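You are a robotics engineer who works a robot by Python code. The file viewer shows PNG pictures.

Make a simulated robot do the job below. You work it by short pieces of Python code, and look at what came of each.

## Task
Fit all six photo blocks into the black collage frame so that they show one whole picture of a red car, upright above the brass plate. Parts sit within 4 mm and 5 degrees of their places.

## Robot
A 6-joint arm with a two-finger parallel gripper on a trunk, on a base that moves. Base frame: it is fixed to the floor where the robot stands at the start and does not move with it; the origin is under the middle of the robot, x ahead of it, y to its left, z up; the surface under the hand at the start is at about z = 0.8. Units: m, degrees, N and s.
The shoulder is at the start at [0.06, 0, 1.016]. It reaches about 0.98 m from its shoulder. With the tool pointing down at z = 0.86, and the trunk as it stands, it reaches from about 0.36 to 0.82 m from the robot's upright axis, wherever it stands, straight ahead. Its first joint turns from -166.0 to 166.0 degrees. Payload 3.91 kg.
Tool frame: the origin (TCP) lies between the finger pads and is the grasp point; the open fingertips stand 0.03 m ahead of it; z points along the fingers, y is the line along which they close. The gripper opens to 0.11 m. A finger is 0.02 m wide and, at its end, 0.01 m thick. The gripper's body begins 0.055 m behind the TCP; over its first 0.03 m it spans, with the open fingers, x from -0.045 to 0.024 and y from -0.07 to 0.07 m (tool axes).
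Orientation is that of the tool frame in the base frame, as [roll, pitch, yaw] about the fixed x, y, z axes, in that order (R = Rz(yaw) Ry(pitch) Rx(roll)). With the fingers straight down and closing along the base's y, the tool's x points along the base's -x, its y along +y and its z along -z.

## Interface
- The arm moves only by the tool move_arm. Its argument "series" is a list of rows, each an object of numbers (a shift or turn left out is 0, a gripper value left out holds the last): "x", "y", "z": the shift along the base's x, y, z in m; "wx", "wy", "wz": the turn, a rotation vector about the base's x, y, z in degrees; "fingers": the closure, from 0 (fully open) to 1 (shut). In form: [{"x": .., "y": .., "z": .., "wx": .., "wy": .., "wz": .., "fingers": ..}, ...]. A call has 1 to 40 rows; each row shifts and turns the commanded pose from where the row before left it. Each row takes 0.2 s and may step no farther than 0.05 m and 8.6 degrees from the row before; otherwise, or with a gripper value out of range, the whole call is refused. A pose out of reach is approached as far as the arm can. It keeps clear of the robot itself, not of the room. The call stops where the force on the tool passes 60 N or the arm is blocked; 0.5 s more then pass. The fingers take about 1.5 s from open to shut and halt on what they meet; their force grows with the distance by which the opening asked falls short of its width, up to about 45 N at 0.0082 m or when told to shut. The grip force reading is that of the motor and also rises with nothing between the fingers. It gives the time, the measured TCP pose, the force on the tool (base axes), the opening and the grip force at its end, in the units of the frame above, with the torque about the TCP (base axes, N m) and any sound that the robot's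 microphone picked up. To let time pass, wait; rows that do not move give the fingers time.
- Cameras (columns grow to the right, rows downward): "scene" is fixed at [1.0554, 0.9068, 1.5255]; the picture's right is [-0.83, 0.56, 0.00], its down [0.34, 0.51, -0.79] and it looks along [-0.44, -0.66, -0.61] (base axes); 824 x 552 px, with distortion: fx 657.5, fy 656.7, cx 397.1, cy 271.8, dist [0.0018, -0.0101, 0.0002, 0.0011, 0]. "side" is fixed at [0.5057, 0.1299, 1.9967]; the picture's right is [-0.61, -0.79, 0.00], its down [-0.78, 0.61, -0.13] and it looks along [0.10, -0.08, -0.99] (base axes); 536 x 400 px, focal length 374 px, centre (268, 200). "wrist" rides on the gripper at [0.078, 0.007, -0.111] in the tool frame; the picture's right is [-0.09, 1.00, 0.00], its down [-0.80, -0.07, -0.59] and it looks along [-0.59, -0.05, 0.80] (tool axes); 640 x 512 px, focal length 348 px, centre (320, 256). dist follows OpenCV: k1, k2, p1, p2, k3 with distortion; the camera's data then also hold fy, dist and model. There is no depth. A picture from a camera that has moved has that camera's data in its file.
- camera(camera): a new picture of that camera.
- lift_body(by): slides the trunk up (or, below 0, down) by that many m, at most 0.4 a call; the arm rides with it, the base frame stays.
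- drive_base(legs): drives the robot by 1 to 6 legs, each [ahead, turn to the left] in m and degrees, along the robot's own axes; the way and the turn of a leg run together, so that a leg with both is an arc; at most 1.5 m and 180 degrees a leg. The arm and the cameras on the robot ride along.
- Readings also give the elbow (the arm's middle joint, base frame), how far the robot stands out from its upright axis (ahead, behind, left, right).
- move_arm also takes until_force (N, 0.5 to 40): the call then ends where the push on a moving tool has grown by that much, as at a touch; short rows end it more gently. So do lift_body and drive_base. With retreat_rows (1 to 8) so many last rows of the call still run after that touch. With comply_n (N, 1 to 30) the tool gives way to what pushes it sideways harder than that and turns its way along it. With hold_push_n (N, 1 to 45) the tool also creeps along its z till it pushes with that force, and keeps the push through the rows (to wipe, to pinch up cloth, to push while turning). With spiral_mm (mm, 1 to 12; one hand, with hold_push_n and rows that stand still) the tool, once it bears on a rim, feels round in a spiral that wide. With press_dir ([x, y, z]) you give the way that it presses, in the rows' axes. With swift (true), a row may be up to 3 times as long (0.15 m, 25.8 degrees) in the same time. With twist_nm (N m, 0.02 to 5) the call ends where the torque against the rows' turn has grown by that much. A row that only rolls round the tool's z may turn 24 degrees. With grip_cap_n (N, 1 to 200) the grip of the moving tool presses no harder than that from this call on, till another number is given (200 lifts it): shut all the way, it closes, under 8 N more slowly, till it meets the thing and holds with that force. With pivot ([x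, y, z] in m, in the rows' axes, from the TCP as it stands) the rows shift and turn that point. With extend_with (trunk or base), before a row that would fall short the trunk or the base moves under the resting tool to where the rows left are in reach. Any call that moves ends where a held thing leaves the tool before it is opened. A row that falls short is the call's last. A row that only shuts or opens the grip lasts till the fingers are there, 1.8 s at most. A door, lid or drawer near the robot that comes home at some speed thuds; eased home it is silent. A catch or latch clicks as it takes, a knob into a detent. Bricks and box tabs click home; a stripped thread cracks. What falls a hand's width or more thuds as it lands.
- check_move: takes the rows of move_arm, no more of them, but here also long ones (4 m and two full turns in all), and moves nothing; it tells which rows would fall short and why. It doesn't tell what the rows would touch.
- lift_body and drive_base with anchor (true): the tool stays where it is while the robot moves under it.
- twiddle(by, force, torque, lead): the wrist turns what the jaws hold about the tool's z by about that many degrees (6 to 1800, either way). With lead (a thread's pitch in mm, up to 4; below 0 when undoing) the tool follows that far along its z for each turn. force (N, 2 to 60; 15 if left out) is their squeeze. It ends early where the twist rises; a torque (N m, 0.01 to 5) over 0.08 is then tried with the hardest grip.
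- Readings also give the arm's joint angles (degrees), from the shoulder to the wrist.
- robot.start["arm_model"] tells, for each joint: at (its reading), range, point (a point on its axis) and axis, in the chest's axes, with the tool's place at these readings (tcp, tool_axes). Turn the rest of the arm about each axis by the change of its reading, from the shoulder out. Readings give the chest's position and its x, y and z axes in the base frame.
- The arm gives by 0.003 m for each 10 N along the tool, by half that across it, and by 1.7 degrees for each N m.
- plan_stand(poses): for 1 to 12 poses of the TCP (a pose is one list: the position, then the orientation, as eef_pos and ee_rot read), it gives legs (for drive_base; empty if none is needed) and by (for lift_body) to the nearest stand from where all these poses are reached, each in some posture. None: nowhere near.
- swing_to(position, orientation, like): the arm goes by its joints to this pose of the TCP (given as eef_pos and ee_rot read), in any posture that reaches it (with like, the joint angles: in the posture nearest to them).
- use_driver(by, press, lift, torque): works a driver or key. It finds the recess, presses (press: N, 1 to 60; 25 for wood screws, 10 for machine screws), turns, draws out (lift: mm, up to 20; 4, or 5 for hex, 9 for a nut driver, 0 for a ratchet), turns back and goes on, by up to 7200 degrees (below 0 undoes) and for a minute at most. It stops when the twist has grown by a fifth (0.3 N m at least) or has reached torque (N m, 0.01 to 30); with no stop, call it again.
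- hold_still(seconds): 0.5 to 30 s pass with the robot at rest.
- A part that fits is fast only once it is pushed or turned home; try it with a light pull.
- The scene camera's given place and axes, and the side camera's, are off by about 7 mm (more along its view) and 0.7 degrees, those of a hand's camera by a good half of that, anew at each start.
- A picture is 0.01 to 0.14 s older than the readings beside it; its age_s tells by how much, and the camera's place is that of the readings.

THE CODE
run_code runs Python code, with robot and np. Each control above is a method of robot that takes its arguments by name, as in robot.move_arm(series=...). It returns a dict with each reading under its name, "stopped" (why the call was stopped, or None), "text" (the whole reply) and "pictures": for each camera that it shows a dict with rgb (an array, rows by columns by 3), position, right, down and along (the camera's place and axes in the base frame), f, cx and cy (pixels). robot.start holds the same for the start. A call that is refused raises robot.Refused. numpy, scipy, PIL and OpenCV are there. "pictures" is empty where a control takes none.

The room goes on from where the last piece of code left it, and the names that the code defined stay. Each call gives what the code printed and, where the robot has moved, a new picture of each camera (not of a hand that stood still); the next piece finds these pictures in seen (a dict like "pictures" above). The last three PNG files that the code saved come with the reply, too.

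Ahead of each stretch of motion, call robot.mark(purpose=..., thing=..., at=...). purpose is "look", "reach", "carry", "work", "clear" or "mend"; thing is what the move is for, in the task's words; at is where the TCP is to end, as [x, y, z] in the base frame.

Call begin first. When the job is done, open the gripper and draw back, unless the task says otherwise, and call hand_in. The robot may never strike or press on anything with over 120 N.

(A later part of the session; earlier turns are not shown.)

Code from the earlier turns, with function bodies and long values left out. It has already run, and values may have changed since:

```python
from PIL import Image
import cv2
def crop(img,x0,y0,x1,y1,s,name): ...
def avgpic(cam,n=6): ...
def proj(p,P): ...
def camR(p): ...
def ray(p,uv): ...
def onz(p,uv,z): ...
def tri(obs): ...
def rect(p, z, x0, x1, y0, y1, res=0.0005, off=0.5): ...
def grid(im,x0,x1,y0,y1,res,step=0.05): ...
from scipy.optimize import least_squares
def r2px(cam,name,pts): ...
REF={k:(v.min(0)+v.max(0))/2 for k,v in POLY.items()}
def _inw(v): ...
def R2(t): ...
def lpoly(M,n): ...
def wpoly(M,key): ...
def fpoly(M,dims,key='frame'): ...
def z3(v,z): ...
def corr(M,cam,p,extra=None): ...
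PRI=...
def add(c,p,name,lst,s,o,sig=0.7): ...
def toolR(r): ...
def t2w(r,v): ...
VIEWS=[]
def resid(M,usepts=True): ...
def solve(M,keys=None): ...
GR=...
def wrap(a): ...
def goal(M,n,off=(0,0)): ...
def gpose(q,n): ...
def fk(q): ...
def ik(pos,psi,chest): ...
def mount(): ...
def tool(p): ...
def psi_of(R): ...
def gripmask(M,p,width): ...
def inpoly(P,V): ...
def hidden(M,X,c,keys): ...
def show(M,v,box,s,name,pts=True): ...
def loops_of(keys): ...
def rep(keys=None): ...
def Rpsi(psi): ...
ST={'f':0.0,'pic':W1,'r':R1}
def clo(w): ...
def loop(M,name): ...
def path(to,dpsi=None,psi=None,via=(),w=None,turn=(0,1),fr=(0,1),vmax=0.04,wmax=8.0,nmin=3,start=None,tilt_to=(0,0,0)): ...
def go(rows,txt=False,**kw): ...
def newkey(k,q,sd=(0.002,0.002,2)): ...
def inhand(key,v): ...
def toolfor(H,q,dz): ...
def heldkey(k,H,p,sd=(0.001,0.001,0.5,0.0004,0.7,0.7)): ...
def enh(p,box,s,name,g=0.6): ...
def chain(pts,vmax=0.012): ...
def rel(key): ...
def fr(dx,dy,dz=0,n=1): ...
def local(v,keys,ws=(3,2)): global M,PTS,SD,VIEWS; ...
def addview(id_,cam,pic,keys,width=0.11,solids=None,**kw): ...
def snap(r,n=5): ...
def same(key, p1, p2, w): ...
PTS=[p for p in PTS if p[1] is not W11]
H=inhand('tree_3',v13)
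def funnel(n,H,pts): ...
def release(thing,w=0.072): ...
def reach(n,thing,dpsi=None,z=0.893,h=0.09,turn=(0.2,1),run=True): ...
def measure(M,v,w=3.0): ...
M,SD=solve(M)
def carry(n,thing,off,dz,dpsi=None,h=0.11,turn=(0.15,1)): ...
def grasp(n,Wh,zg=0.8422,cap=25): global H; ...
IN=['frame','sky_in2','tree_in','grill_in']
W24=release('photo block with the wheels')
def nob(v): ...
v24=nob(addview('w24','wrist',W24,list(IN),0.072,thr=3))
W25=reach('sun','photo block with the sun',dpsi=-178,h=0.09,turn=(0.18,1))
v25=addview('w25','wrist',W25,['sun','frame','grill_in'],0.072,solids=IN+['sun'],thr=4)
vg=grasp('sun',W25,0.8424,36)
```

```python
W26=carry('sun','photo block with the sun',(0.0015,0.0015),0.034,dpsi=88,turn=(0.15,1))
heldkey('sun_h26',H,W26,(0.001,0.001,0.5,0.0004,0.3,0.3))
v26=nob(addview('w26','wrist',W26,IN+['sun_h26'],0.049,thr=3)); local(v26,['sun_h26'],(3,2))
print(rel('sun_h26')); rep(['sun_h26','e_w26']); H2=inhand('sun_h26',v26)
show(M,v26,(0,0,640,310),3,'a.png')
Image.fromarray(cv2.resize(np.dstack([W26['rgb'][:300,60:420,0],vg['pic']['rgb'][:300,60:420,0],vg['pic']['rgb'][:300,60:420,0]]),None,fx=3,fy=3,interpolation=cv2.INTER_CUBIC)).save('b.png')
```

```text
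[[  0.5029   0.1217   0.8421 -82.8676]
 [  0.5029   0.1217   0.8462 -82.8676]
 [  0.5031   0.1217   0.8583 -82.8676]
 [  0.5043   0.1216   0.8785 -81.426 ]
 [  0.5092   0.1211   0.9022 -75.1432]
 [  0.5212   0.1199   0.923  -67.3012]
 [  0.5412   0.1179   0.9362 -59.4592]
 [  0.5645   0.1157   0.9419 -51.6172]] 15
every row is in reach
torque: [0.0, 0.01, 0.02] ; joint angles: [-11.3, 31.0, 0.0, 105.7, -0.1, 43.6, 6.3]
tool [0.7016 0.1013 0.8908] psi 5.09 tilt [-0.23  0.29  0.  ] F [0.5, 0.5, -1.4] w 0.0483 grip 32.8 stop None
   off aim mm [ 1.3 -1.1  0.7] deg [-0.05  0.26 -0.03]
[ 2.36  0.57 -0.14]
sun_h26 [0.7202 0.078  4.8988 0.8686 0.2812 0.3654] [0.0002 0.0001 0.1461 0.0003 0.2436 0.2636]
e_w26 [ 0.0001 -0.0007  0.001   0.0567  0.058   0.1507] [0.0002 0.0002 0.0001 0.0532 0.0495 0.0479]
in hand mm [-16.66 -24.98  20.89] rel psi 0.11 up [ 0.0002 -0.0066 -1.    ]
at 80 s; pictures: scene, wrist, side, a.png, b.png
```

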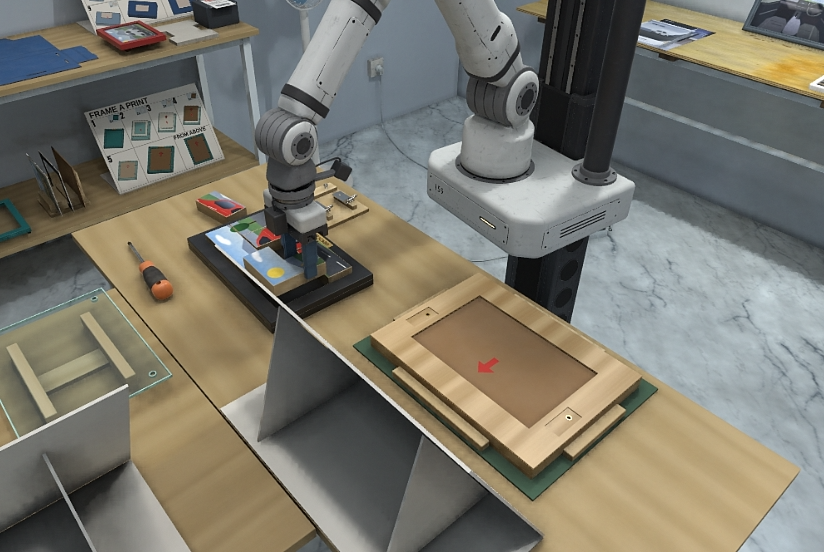

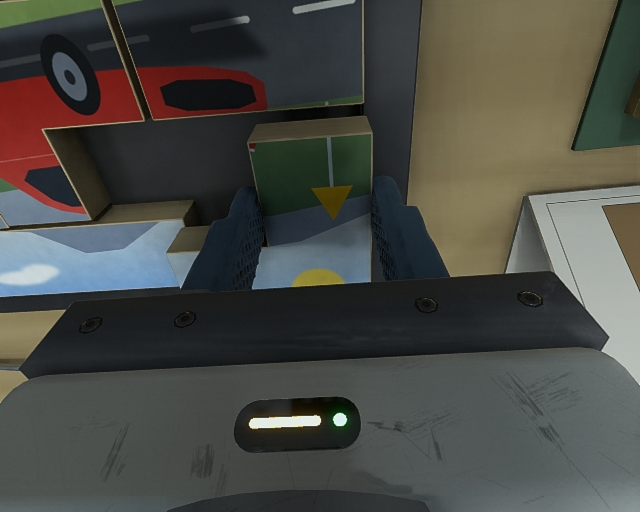

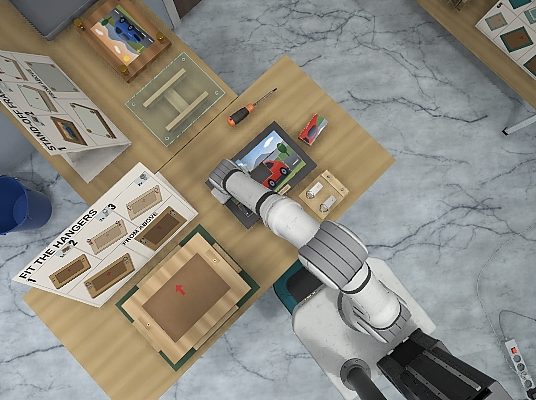

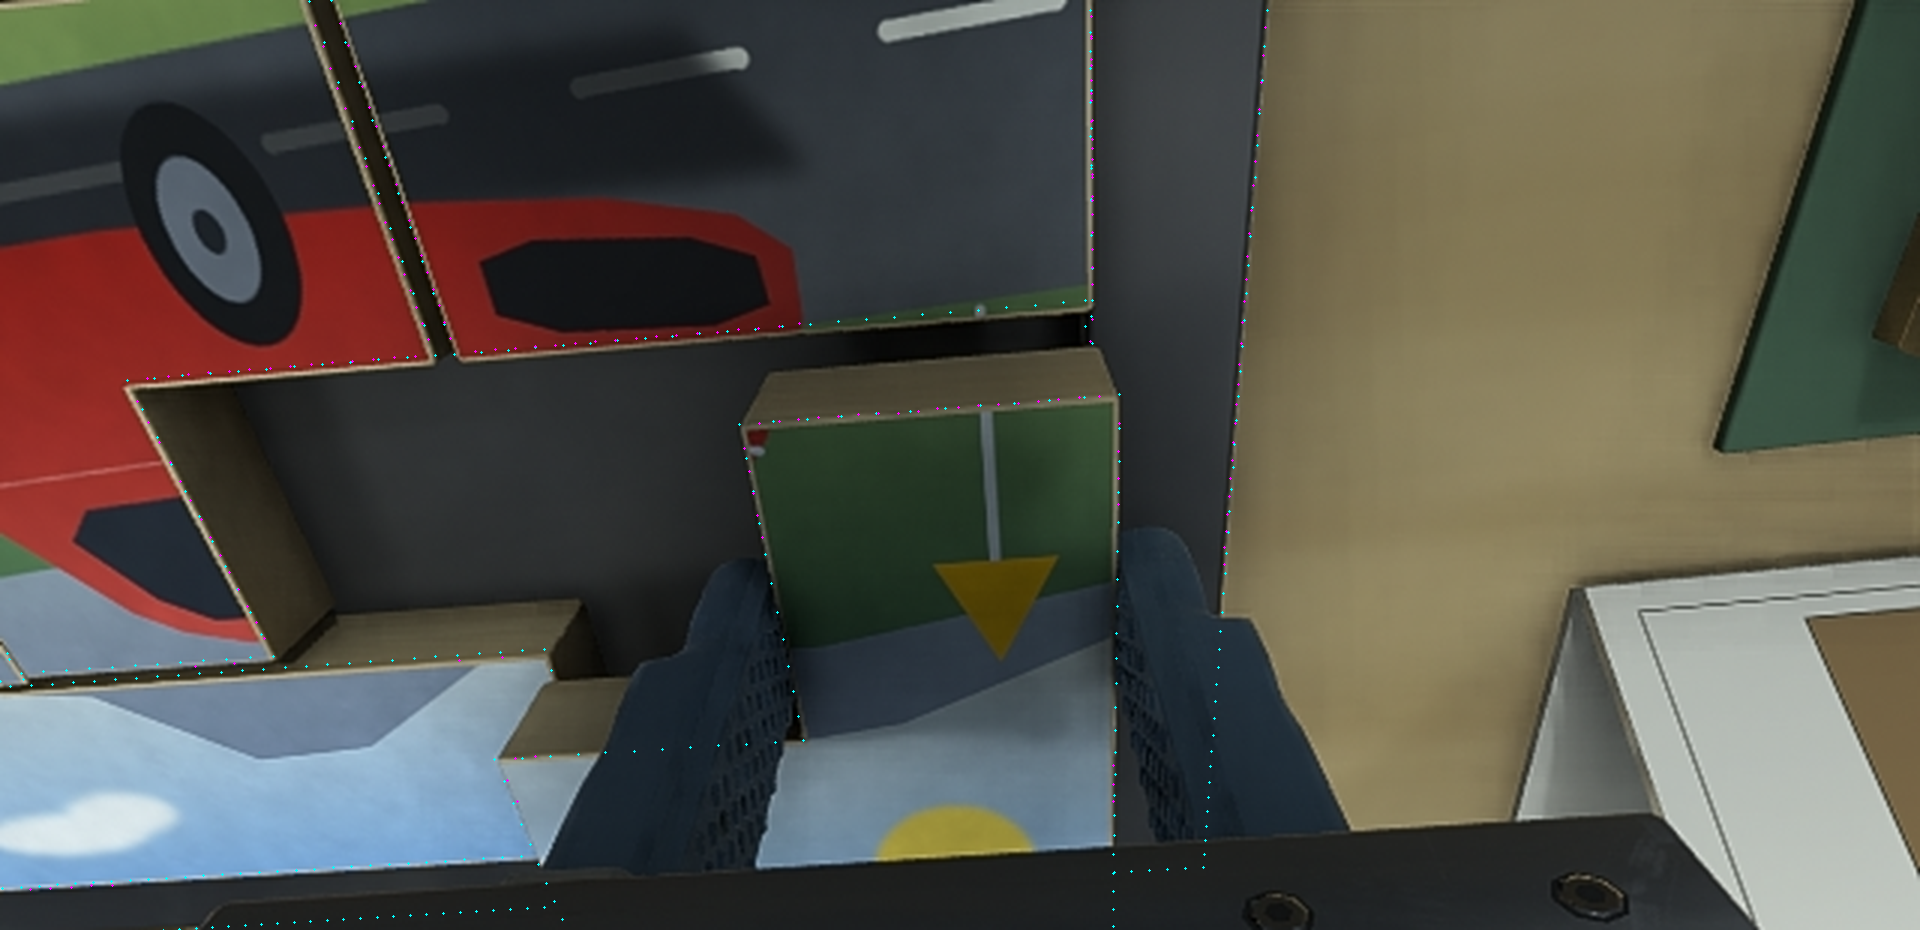

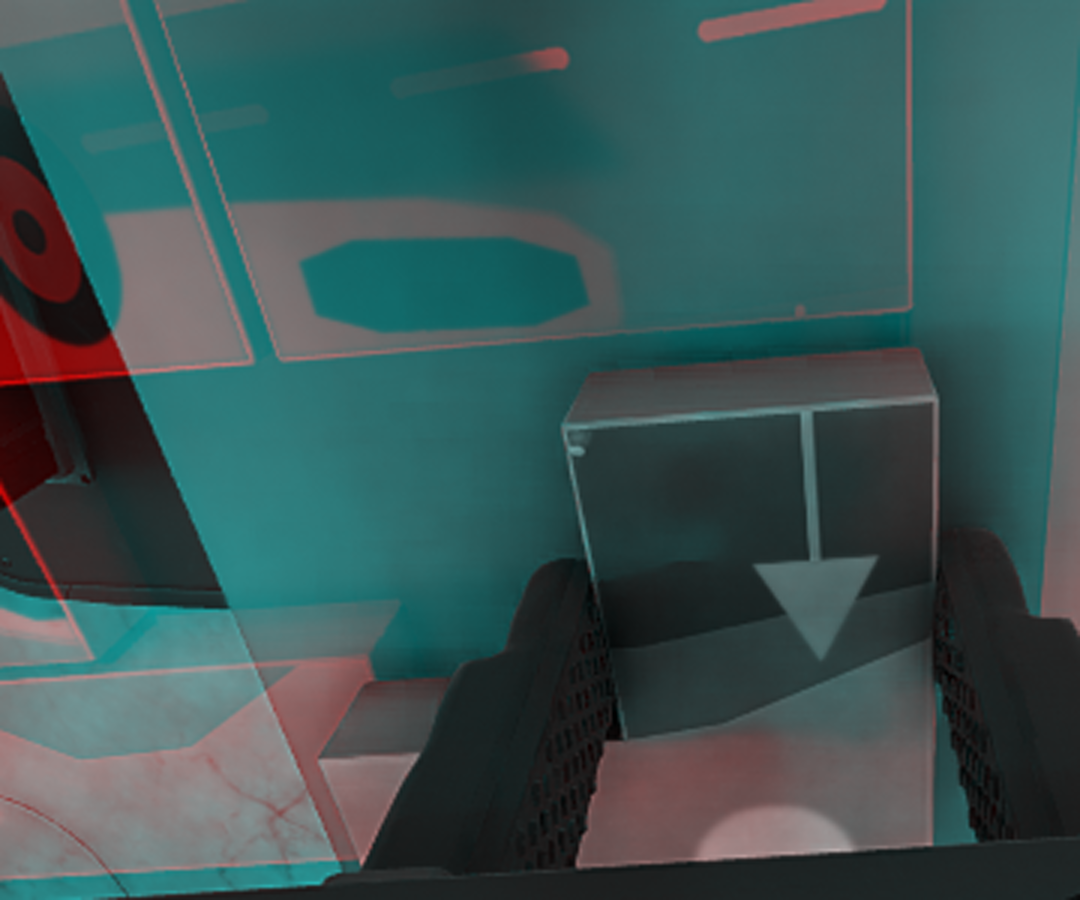

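```python
M['e_w26']=np.zeros(6)
add('wrist',W26,('grill_in','t'),{0:(1093,311),1:(459,362)},3,[0,0],0.4); add('wrist',W26,('car_in','t'),{4:(435,363),5:(129,387),0:(275,659)},3,[0,0],0.4)
v26['loops']=[l for l in v26['loops'] if l[0]!='sun_h26']
V,Pp=VIEWS,PTS; VIEWS=[]; 
def fitpts(v):
    pts=[p for p in PTS if p[1] is v['pic']]
    def f(e):
        q=corr(M,'wrist',v['pic'],e); return np.r_[np.concatenate([(proj(q,loop(M,n)[i])-u)/s for c,p,n,i,u,s in pts]),e/PRI['e_'+v['id']][1]]
    s=least_squares(f,np.zeros(6),x_scale='jac'); print(s.fun.round(1)); return s.x
M['e_w26']=fitpts(v26); VIEWS=V; PTS=[p for p in Pp if p[1] is not W26]
local(v26,[],(2,2)); rep(['e_w26'])
def truetool(v):
    t,R=tool(v['pic']); c1=corr(M,'wrist',v['pic'],M['e_'+v['id']]); c0=corr(M,'wrist',v['pic']); D=camR(c1)@camR(c0).T
    return c1['position']+D@(t-c0['position']),D@R
def heldrel(n,H,v):
    t,R=truetool(v); c=t+R@H[0]; Rb=R@H[1]; f=M['frame']
    return np.r_[(R2(-f[2])@(c[:2]-f[:2])-REF[n]*0.05)*1000,wrap(np.degrees(np.arctan2(Rb[1,0],Rb[0,0]))-f[2]),c[2]*1000].round(2)
print(heldrel('sun',H,v26))
for v in VIEWS:
    if v['cam']=='wrist': print(v['id'],round(psi_of(tool(v['pic'])[1])),((truetool(v)[0]-tool(v['pic'])[0])*1000).round(1))
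show(M,v26,(0,0,640,310),3,'a.png')
```

```text
[-1.1 -1.2 -1.8 -0.1  2.2 -0.6  1.  -0.4 -0.1  1.   0.6 -3.5  0.8  1.   0.8 -0.2]
e_w26 [ 0.0002 -0.0019  0.0002  0.0463  0.0291  0.0375] [0.0002 0.0002 0.0001 0.0519 0.0492 0.0392]
[  1.07   0.72  -0.04 868.15]
w0 0 [0.1 0.2 0.5]
w1 0 [ 0.3  1.  -0.2]
w2 99 [0.5 0.5 0.2]
w4 99 [0.  0.6 0.1]
w3 99 [-0.2 -0.   0.5]
w5 99 [0.1 0.4 0.1]
w6 99 [-0.5  0.  -0.5]
w7 -85 [ 0.1 -0.3 -0.1]
w8 -85 [-0.3 -0.2 -0.7]
w9 -85 [ 0.6 -0.1 -0.4]
w11 1 [ 0. -0. -0.]
w13 1 [-0.   0.1 -0.1]
w14 -175 [ 0.2 -0.5  0.1]
w15 -175 [ 0.3 -0.6 -0.1]
w16 -175 [ 0.3 -0.6 -0.2]
w17 -92 [ 0.   0.2 -0.4]
ggrill -91 [-0.1 -0.   0.4]
w18 -85 [-0.3  0.1 -0.2]
w19 -85 [ 0.4 -0.1 -0.3]
w20 -85 [ 0.3 -0.1 -0.4]
w21 -100 [ 0.2 -0.4  0.1]
gcar -100 [-0.   0.   0.3]
w22 95 [ 0.1  0.1 -0.6]
w23 95 [-1.4 -0.2 -0.2]
w24 95 [-0.7  0.1  0.2]
w25 -83 [-0.7  0.3 -0.7]
gsun -83 [0.  0.  0.8]
w26 5 [-1.5  0.3 -1.4]
at 80 s; pictures: a.png
```

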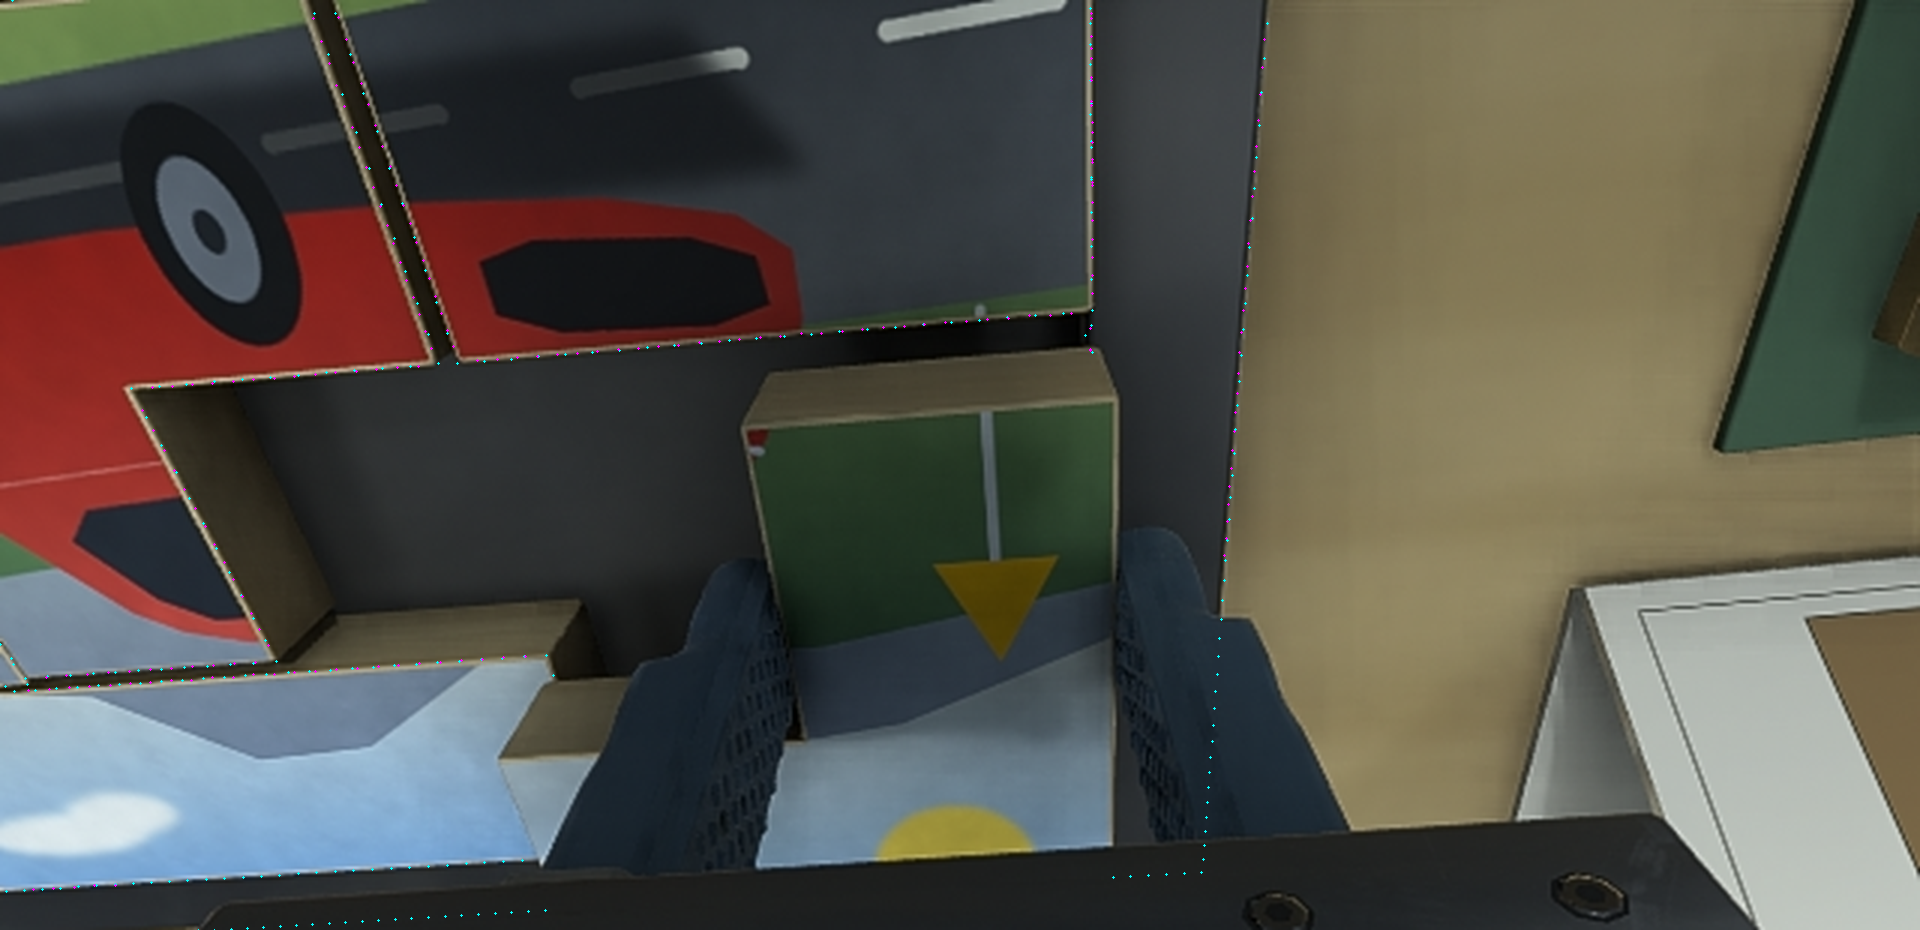

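```python
def visnom(v):
    d=truetool(v)[0]-tool(v['pic'])[0]; ST['nom'][0]=ST['nom'][0]+d/ST['n']
visnom(v26)
W27=go(funnel('sun',H,[(1.5,1.5,20.5),(-0.8,-0.7,15.5),(-0.8,-0.7,7)]),until_force=4.5)
if not ST['r']['stopped']:
    W27=go(funnel('sun',H,[(1.8,1.8,3.5),(1.8,1.8,-0.3)]),until_force=9)
v27=nob(addview('w27','wrist',W27,list(IN),0.049,thr=3)); heldkey('sun_h27',H,W27,(0.002,0.002,0.5,0.001,0.3,0.3)); v27['solids']=IN+['sun_h27']
local(v27,[],(6,3,2)); print(heldrel('sun',H,v27)); v27['loops'].append(('sun_h27','t')); local(v27,['sun_h27'],(3,2)); print(rel('sun_h27')); rep(['sun_h27','e_w27'])
show(M,v27,(0,0,640,310),3,'a.png')
```

```text
torque: [-0.04, -0.06, 0.06] ; joint angles: [-11.2, 33.1, 0.0, 107.0, -0.2, 40.1, 6.2]
tool [0.698  0.0993 0.8653] psi 5.11 tilt [-0.12  0.13  0.  ] F [2.0, -0.4, -0.3] w 0.0483 grip 32.8 stop None
   off aim mm [-0.3 -0.7  2.1] deg [ 0.06  0.1  -0.01]
torque: [-0.04, -0.15, 0.11] ; joint angles: [-11.4, 34.3, 0.0, 106.5, -0.3, 39.4, 6.4]
tool [0.7009 0.1012 0.8563] psi 5.13 tilt [-0.18  0.15  0.  ] F [-2.5, -1.7, 2.7] w 0.0483 grip 32.8 stop None
   off aim mm [ 0.2 -1.5  0.4] deg [0.   0.12 0.01]
[  1.04   0.78  -0.03 834.79]
[ 1.01  0.82 -0.03]
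sun_h27 [0.7188 0.0781 5.0097 0.8348 0.1067 0.2401] [0.0002 0.0001 0.1168 0.0003 0.2358 0.2601]
e_w27 [ 0.0004 -0.0009 -0.0005 -0.0196  0.0259  0.0495] [0.0001 0.0001 0.0001 0.0512 0.0477 0.0394]
at 82 s; pictures: scene, wrist, side, a.png
```

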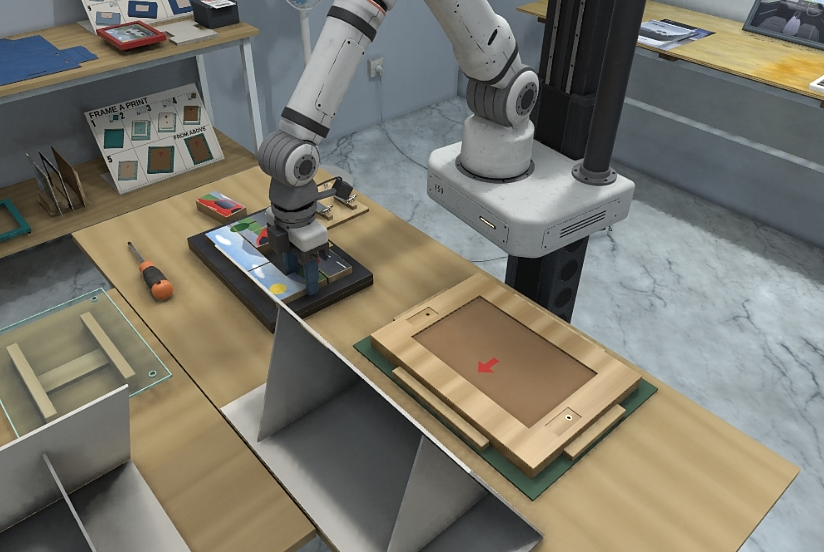

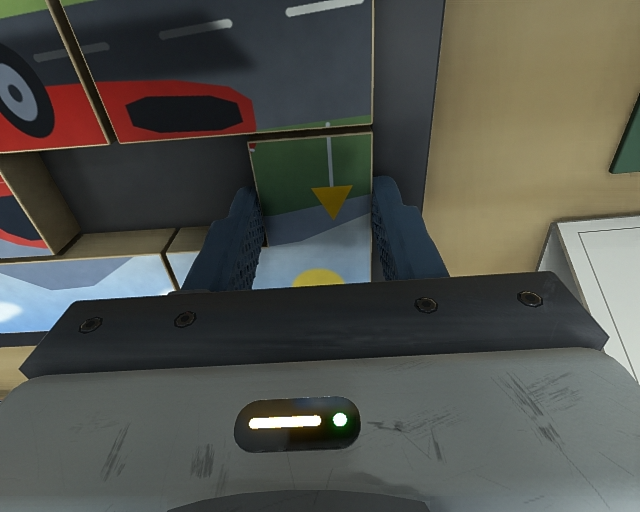

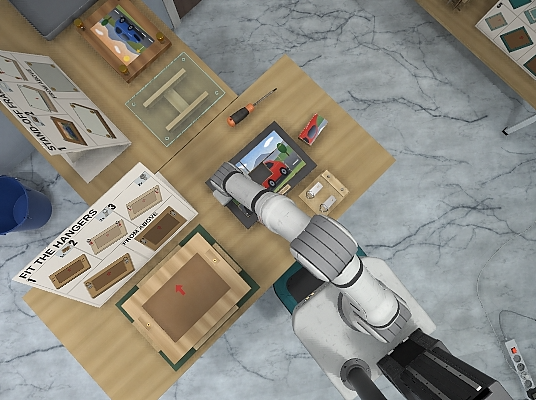

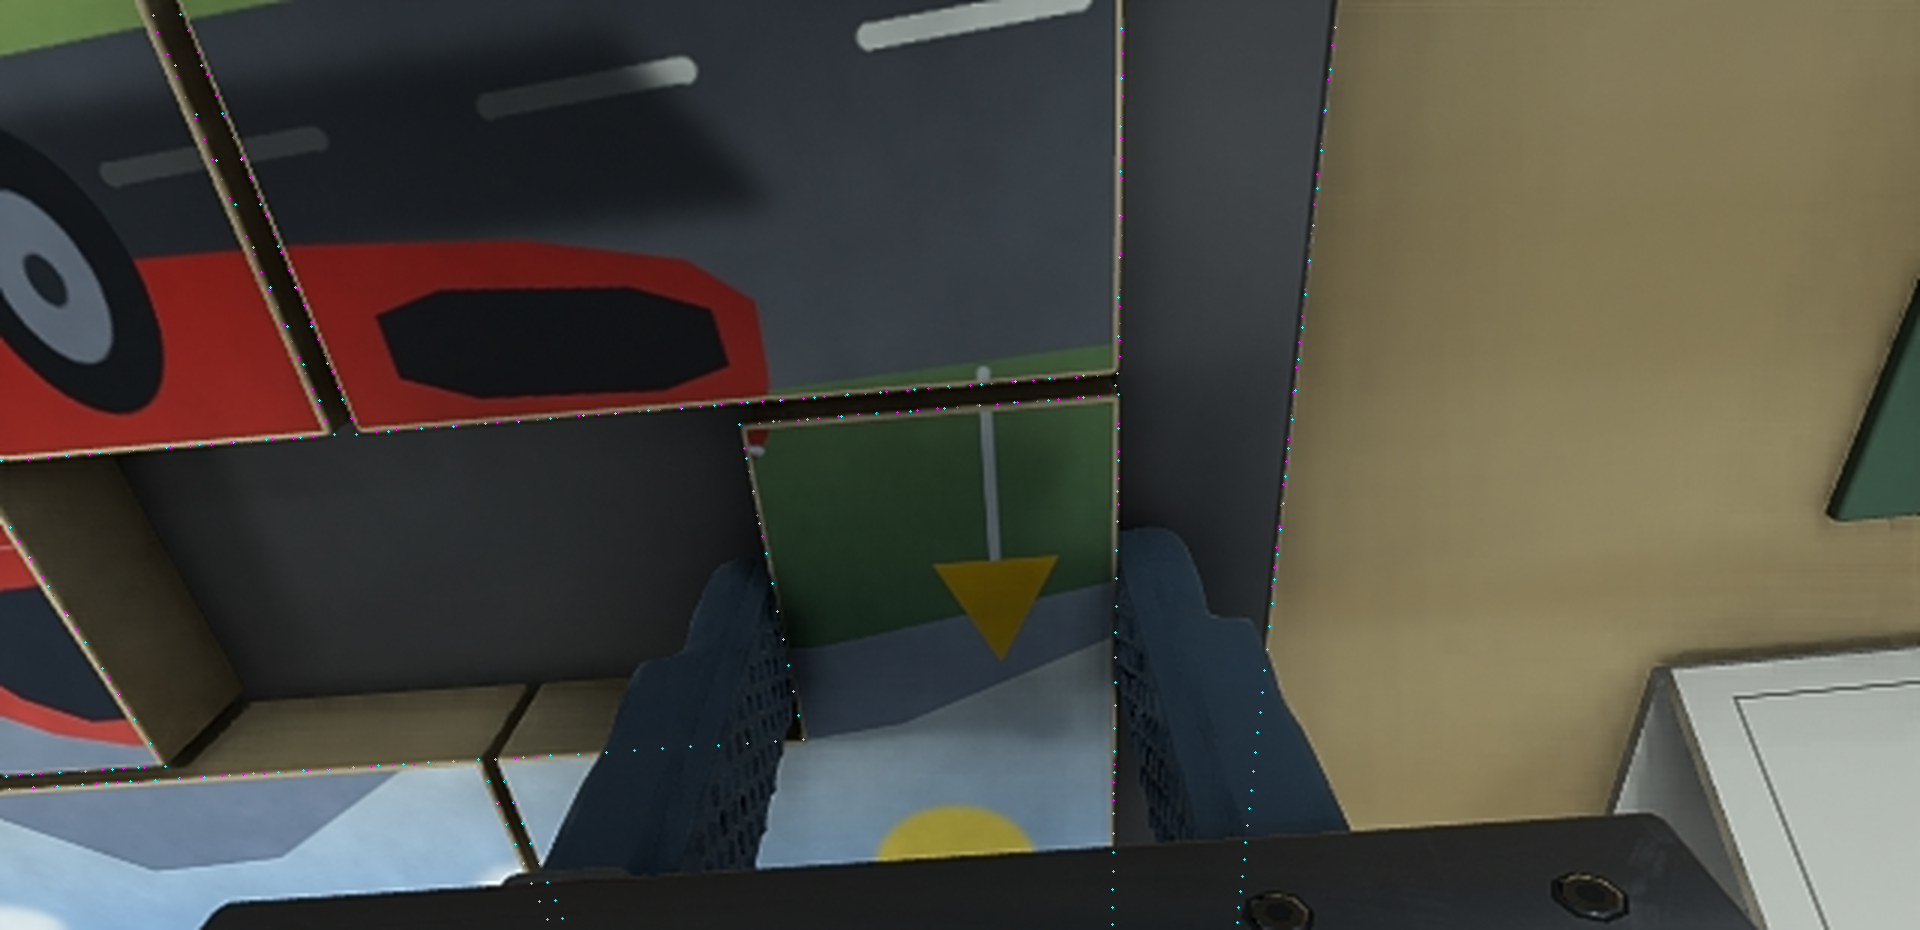

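```python
W28=release('photo block with the sun')
newkey('sun_in',M['sun_h27'][:3]); IN.append('sun_in')
v28=nob(addview('w28','wrist',W28,list(IN),0.072,thr=3)); local(v28,['sun_in'],(5,3,2)); print(rel('sun_in')); visnom(v28)
GR['win']=((0,0),90)
W29=reach('win','photo block with the windscreen',h=0.1,turn=(0.2,1))
v29=addview('w29','wrist',W29,['win','frame'],0.072,solids=IN+['win'],thr=4); local(v29,['win'],(5,3,2)); rep(['win','e_w29'])
show(M,v29,(0,0,640,310),3,'a.png')
```

```text
mean force: [-0.12, -0.08, 0.2] ; torque: [0.02, 0.02, 0.02] ; joint angles: [-11.3, 34.3, 0.0, 106.6, -0.3, 39.4, 6.4]
tool [0.7011 0.1012 0.856 ] psi 5.13 tilt [-0.17  0.16  0.  ] F [-0.7, 0.9, 0.0] w 0.0725 grip 0.0 stop None
   off aim mm [ 0.4 -1.1 -0. ] deg [0.01 0.1  0.  ]
[ 1.05  0.83 -0.01]
[[  0.7005   0.1021   0.8559   5.1235]
 [  0.7005   0.1021   0.8622   5.1235]
 [  0.7006   0.1009   0.8809   5.1235]
 [  0.701    0.0915   0.9103   5.0041]
 [  0.7021   0.0643   0.9314   0.8247]
 [  0.7035   0.0303   0.9394  -7.1377]
 [  0.7049  -0.0047   0.9414 -15.1621]
 [  0.7064  -0.0397   0.9405 -23.1865]] 14
every row is in reach
torque: [0.0, -0.02, 0.04] ; joint angles: [23.2, 36.3, 0.0, 95.5, 0.1, 48.2, 50.6]
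tool [ 0.7149 -0.2233  0.8928] psi -73.96 tilt [-0.05 -0.   -0.  ] F [0.2, -0.1, 0.4] w 0.0725 grip 0.0 stop None
   off aim mm [ 0.9  1.7 -0.2] deg [-0.05 -0.    0.  ]
win [  0.7139  -0.2255 196.051 ] [0.0005 0.0002 0.1755]
e_w29 [-0.     -0.0001  0.0002  0.0008  0.0507 -0.073 ] [0.0005 0.0003 0.0003 0.0547 0.0587 0.0578]
at 87 s; pictures: scene, wrist, side, a.png
```

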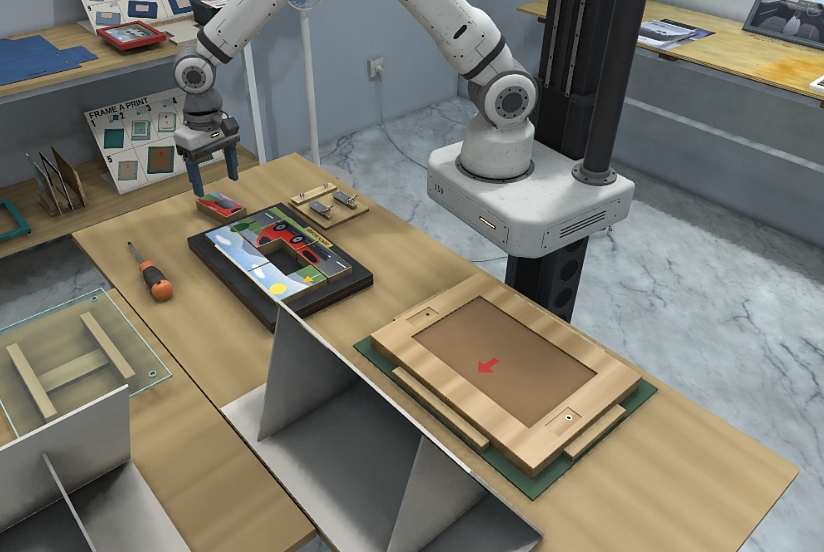

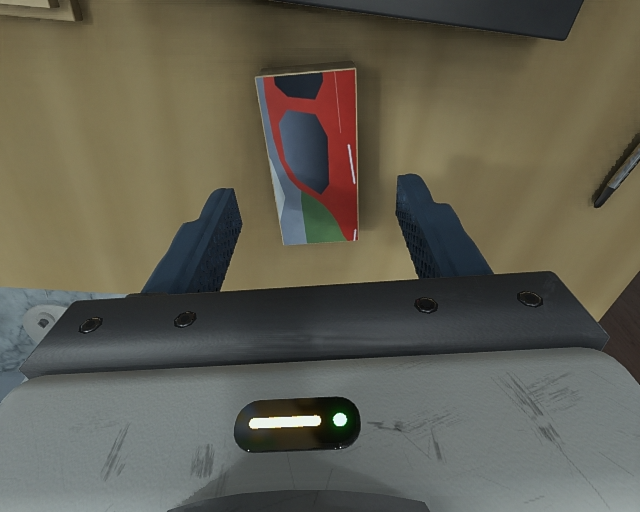

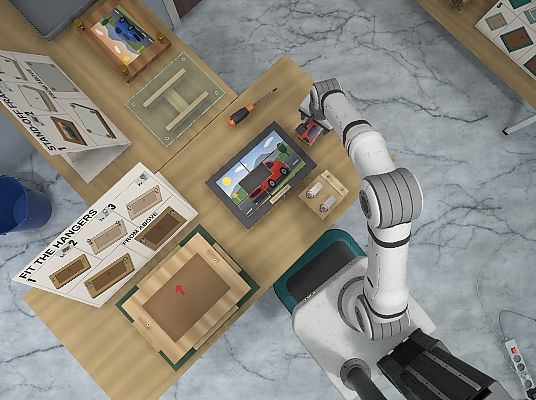

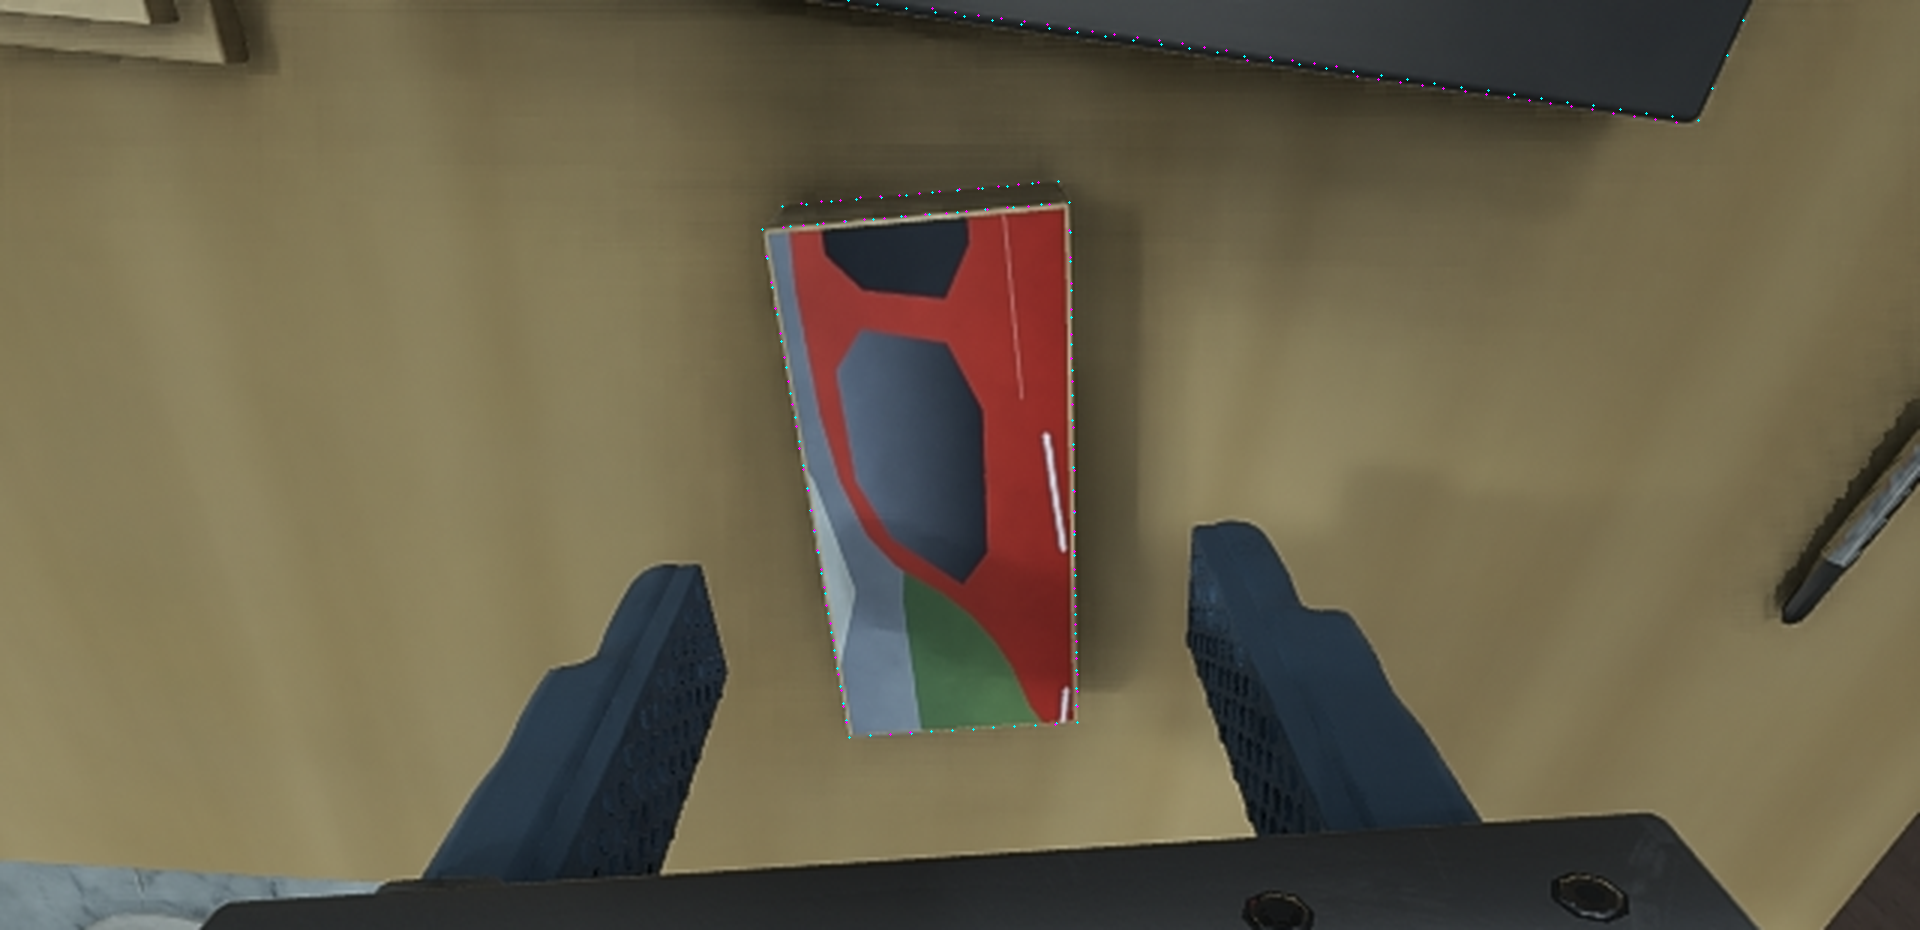

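```python
visnom(v29); vg=grasp('win',W29,0.8443,25)
```

```text
torque: [-0.04, 0.02, 0.02] ; joint angles: [23.3, 40.5, 0.0, 96.7, 0.1, 42.8, 50.4]
tool [ 0.7133 -0.224   0.8439] psi -73.85 tilt [-0.09 -0.09  0.  ] F [-0.3, 0.2, 0.8] w 0.0725 grip 0.0 stop None
   off aim mm [-0.6  1.5 -0.4] deg [-0.09 -0.09  0.1 ]
match 0.980696854581659
mean force: [-0.02, -0.1, 0.35] ; torque: [-0.02, 0.0, -0.02] ; joint angles: [23.3, 40.4, 0.0, 96.7, 0.1, 42.9, 50.4]
tool [ 0.7132 -0.2236  0.8444] psi -73.87 tilt [-0.07 -0.1   0.  ] F [-0.2, -0.3, 0.3] w 0.0485 grip 26.3 stop None
   off aim mm [-0.5  1.5  0.2] deg [-0.05 -0.08  0.05]
in hand mm [-0.89  0.03 23.5 ] rel psi 90.00 up [-0.0018  0.0013 -1.    ]
at 90 s; pictures: scene, wrist, side, a.png
```

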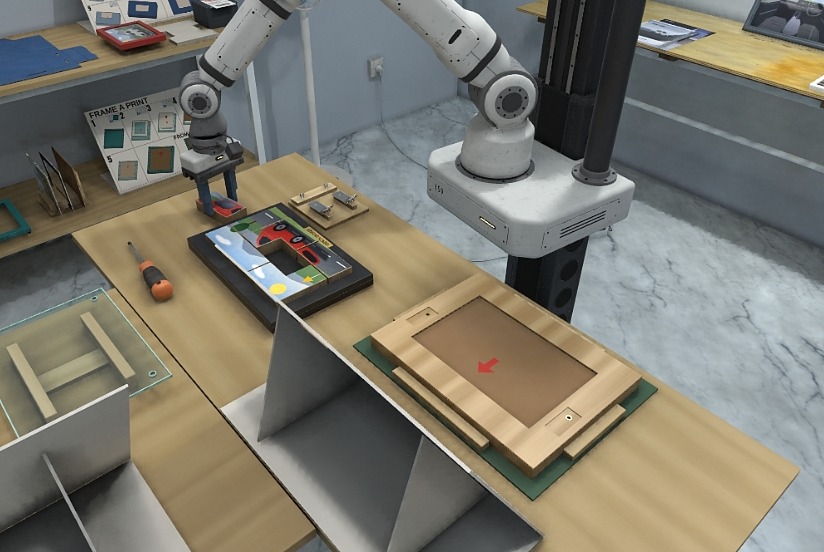

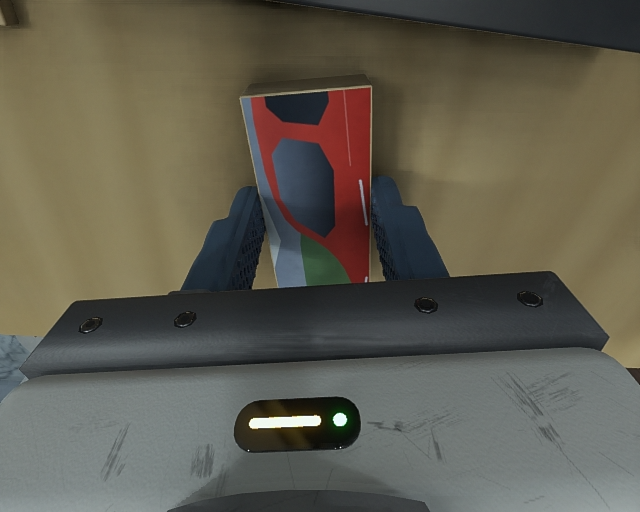

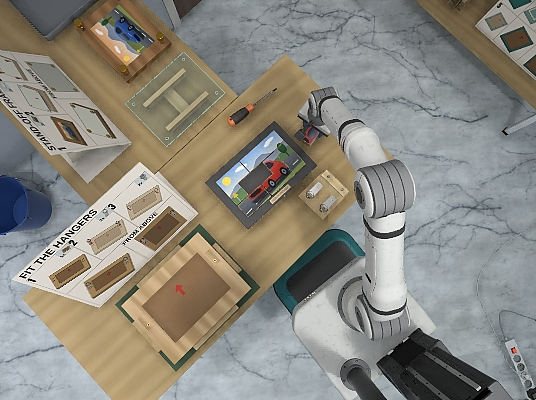

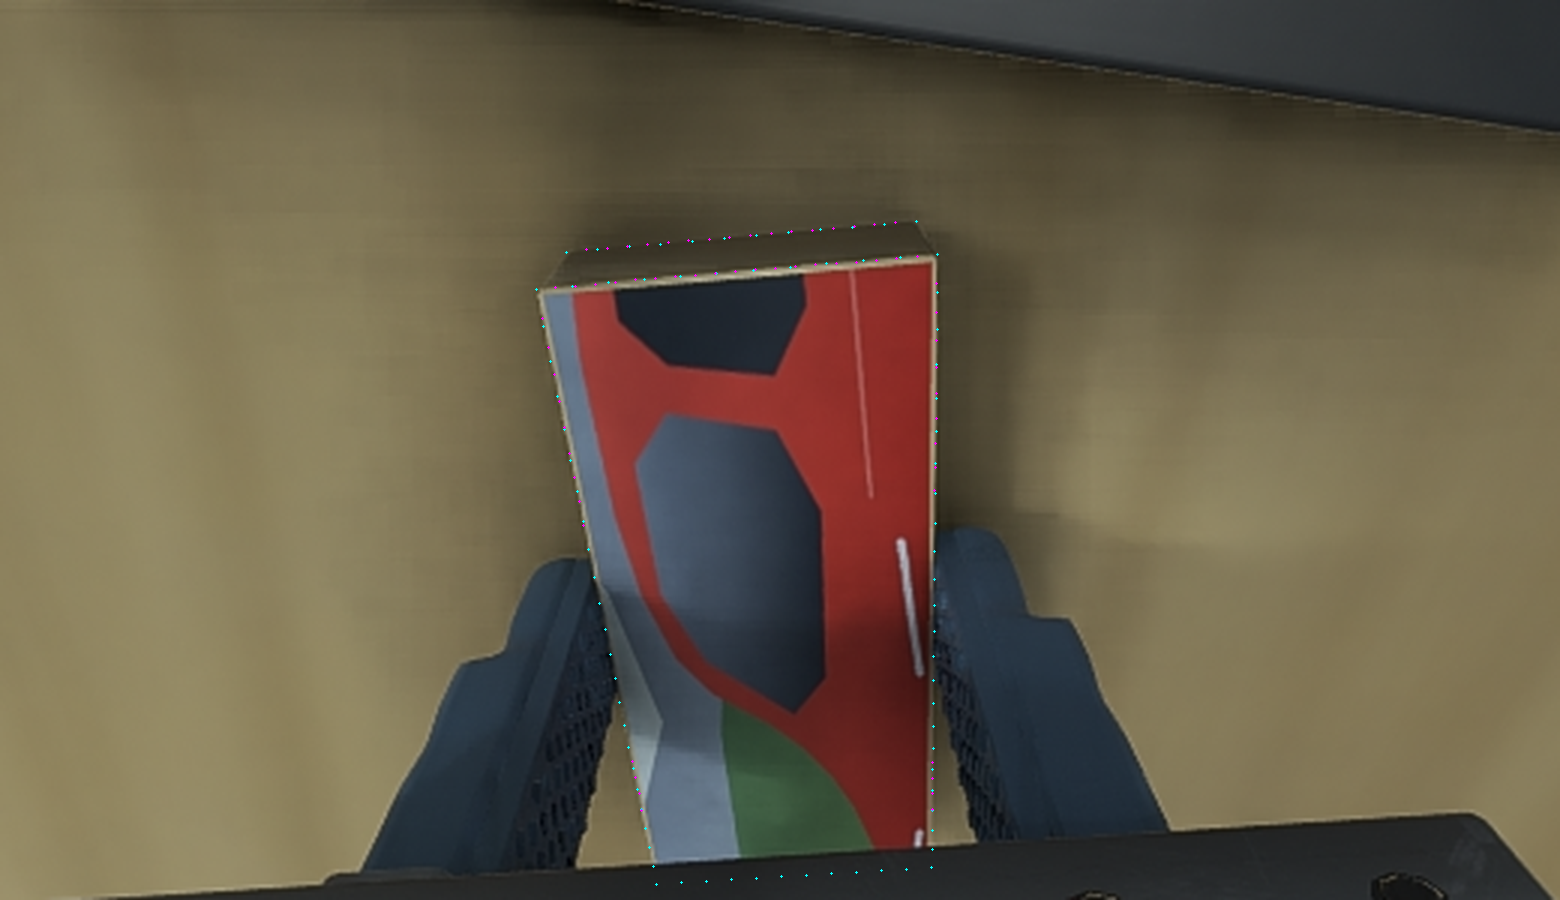

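```python
W30=carry('win','photo block with the windscreen',(0.0,-0.0002),0.0285,dpsi=169,turn=(0.14,0.96))
def look(id_,Wp,n):
    v=nob(addview(id_,'wrist',Wp,list(IN),0.049,thr=3)); heldkey(n+'_h'+id_,H,Wp,(0.002,0.002,0.5,0.001,0.3,0.3)); v['solids']=IN+[n+'_h'+id_]
    local(v,[],(5,3,2)); print(heldrel(n,H,v),((truetool(v)[0]-tool(Wp)[0])*1000).round(1)); show(M,v,(0,0,640,310),3,'a.png')
    Image.fromarray(cv2.resize(np.dstack([Wp['rgb'][:300,160:460,0],vg['pic']['rgb'][:300,160:460,0],vg['pic']['rgb'][:300,160:460,0]]),None,fx=3,fy=3,interpolation=cv2.INTER_CUBIC)).save('b.png')
    return v
v30=look('w30',W30,'win')
```

```text
[[  0.7136  -0.2247   0.8442 -73.9122]
 [  0.7136  -0.2247   0.8455 -73.9122]
 [  0.7136  -0.2247   0.8492 -73.9122]
 [  0.7136  -0.2246   0.8555 -73.9122]
 [  0.7136  -0.2243   0.8642 -73.9122]
 [  0.7135  -0.2234   0.8754 -72.6622]
 [  0.7134  -0.2214   0.889  -68.5881]
 [  0.7131  -0.2173   0.9028 -61.6954]] 29
every row is in reach
torque: [0.01, -0.02, 0.0] ; joint angles: [-2.6, 29.9, 0.0, 108.3, -0.1, 41.9, -92.1]
tool [0.6989 0.0224 0.8878] psi 94.80 tilt [0.04 0.15 0.  ] F [-0.2, 0.5, -0.9] w 0.0485 grip 27.1 stop None
   off aim mm [ 1.4 -1.7  0.8] deg [-0.05  0.07 -0.24]
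[  0.26  -1.42  -0.34 863.47] [-1.   0.5 -0.8]
at 96 s; pictures: scene, wrist, side, a.png, b.png
```

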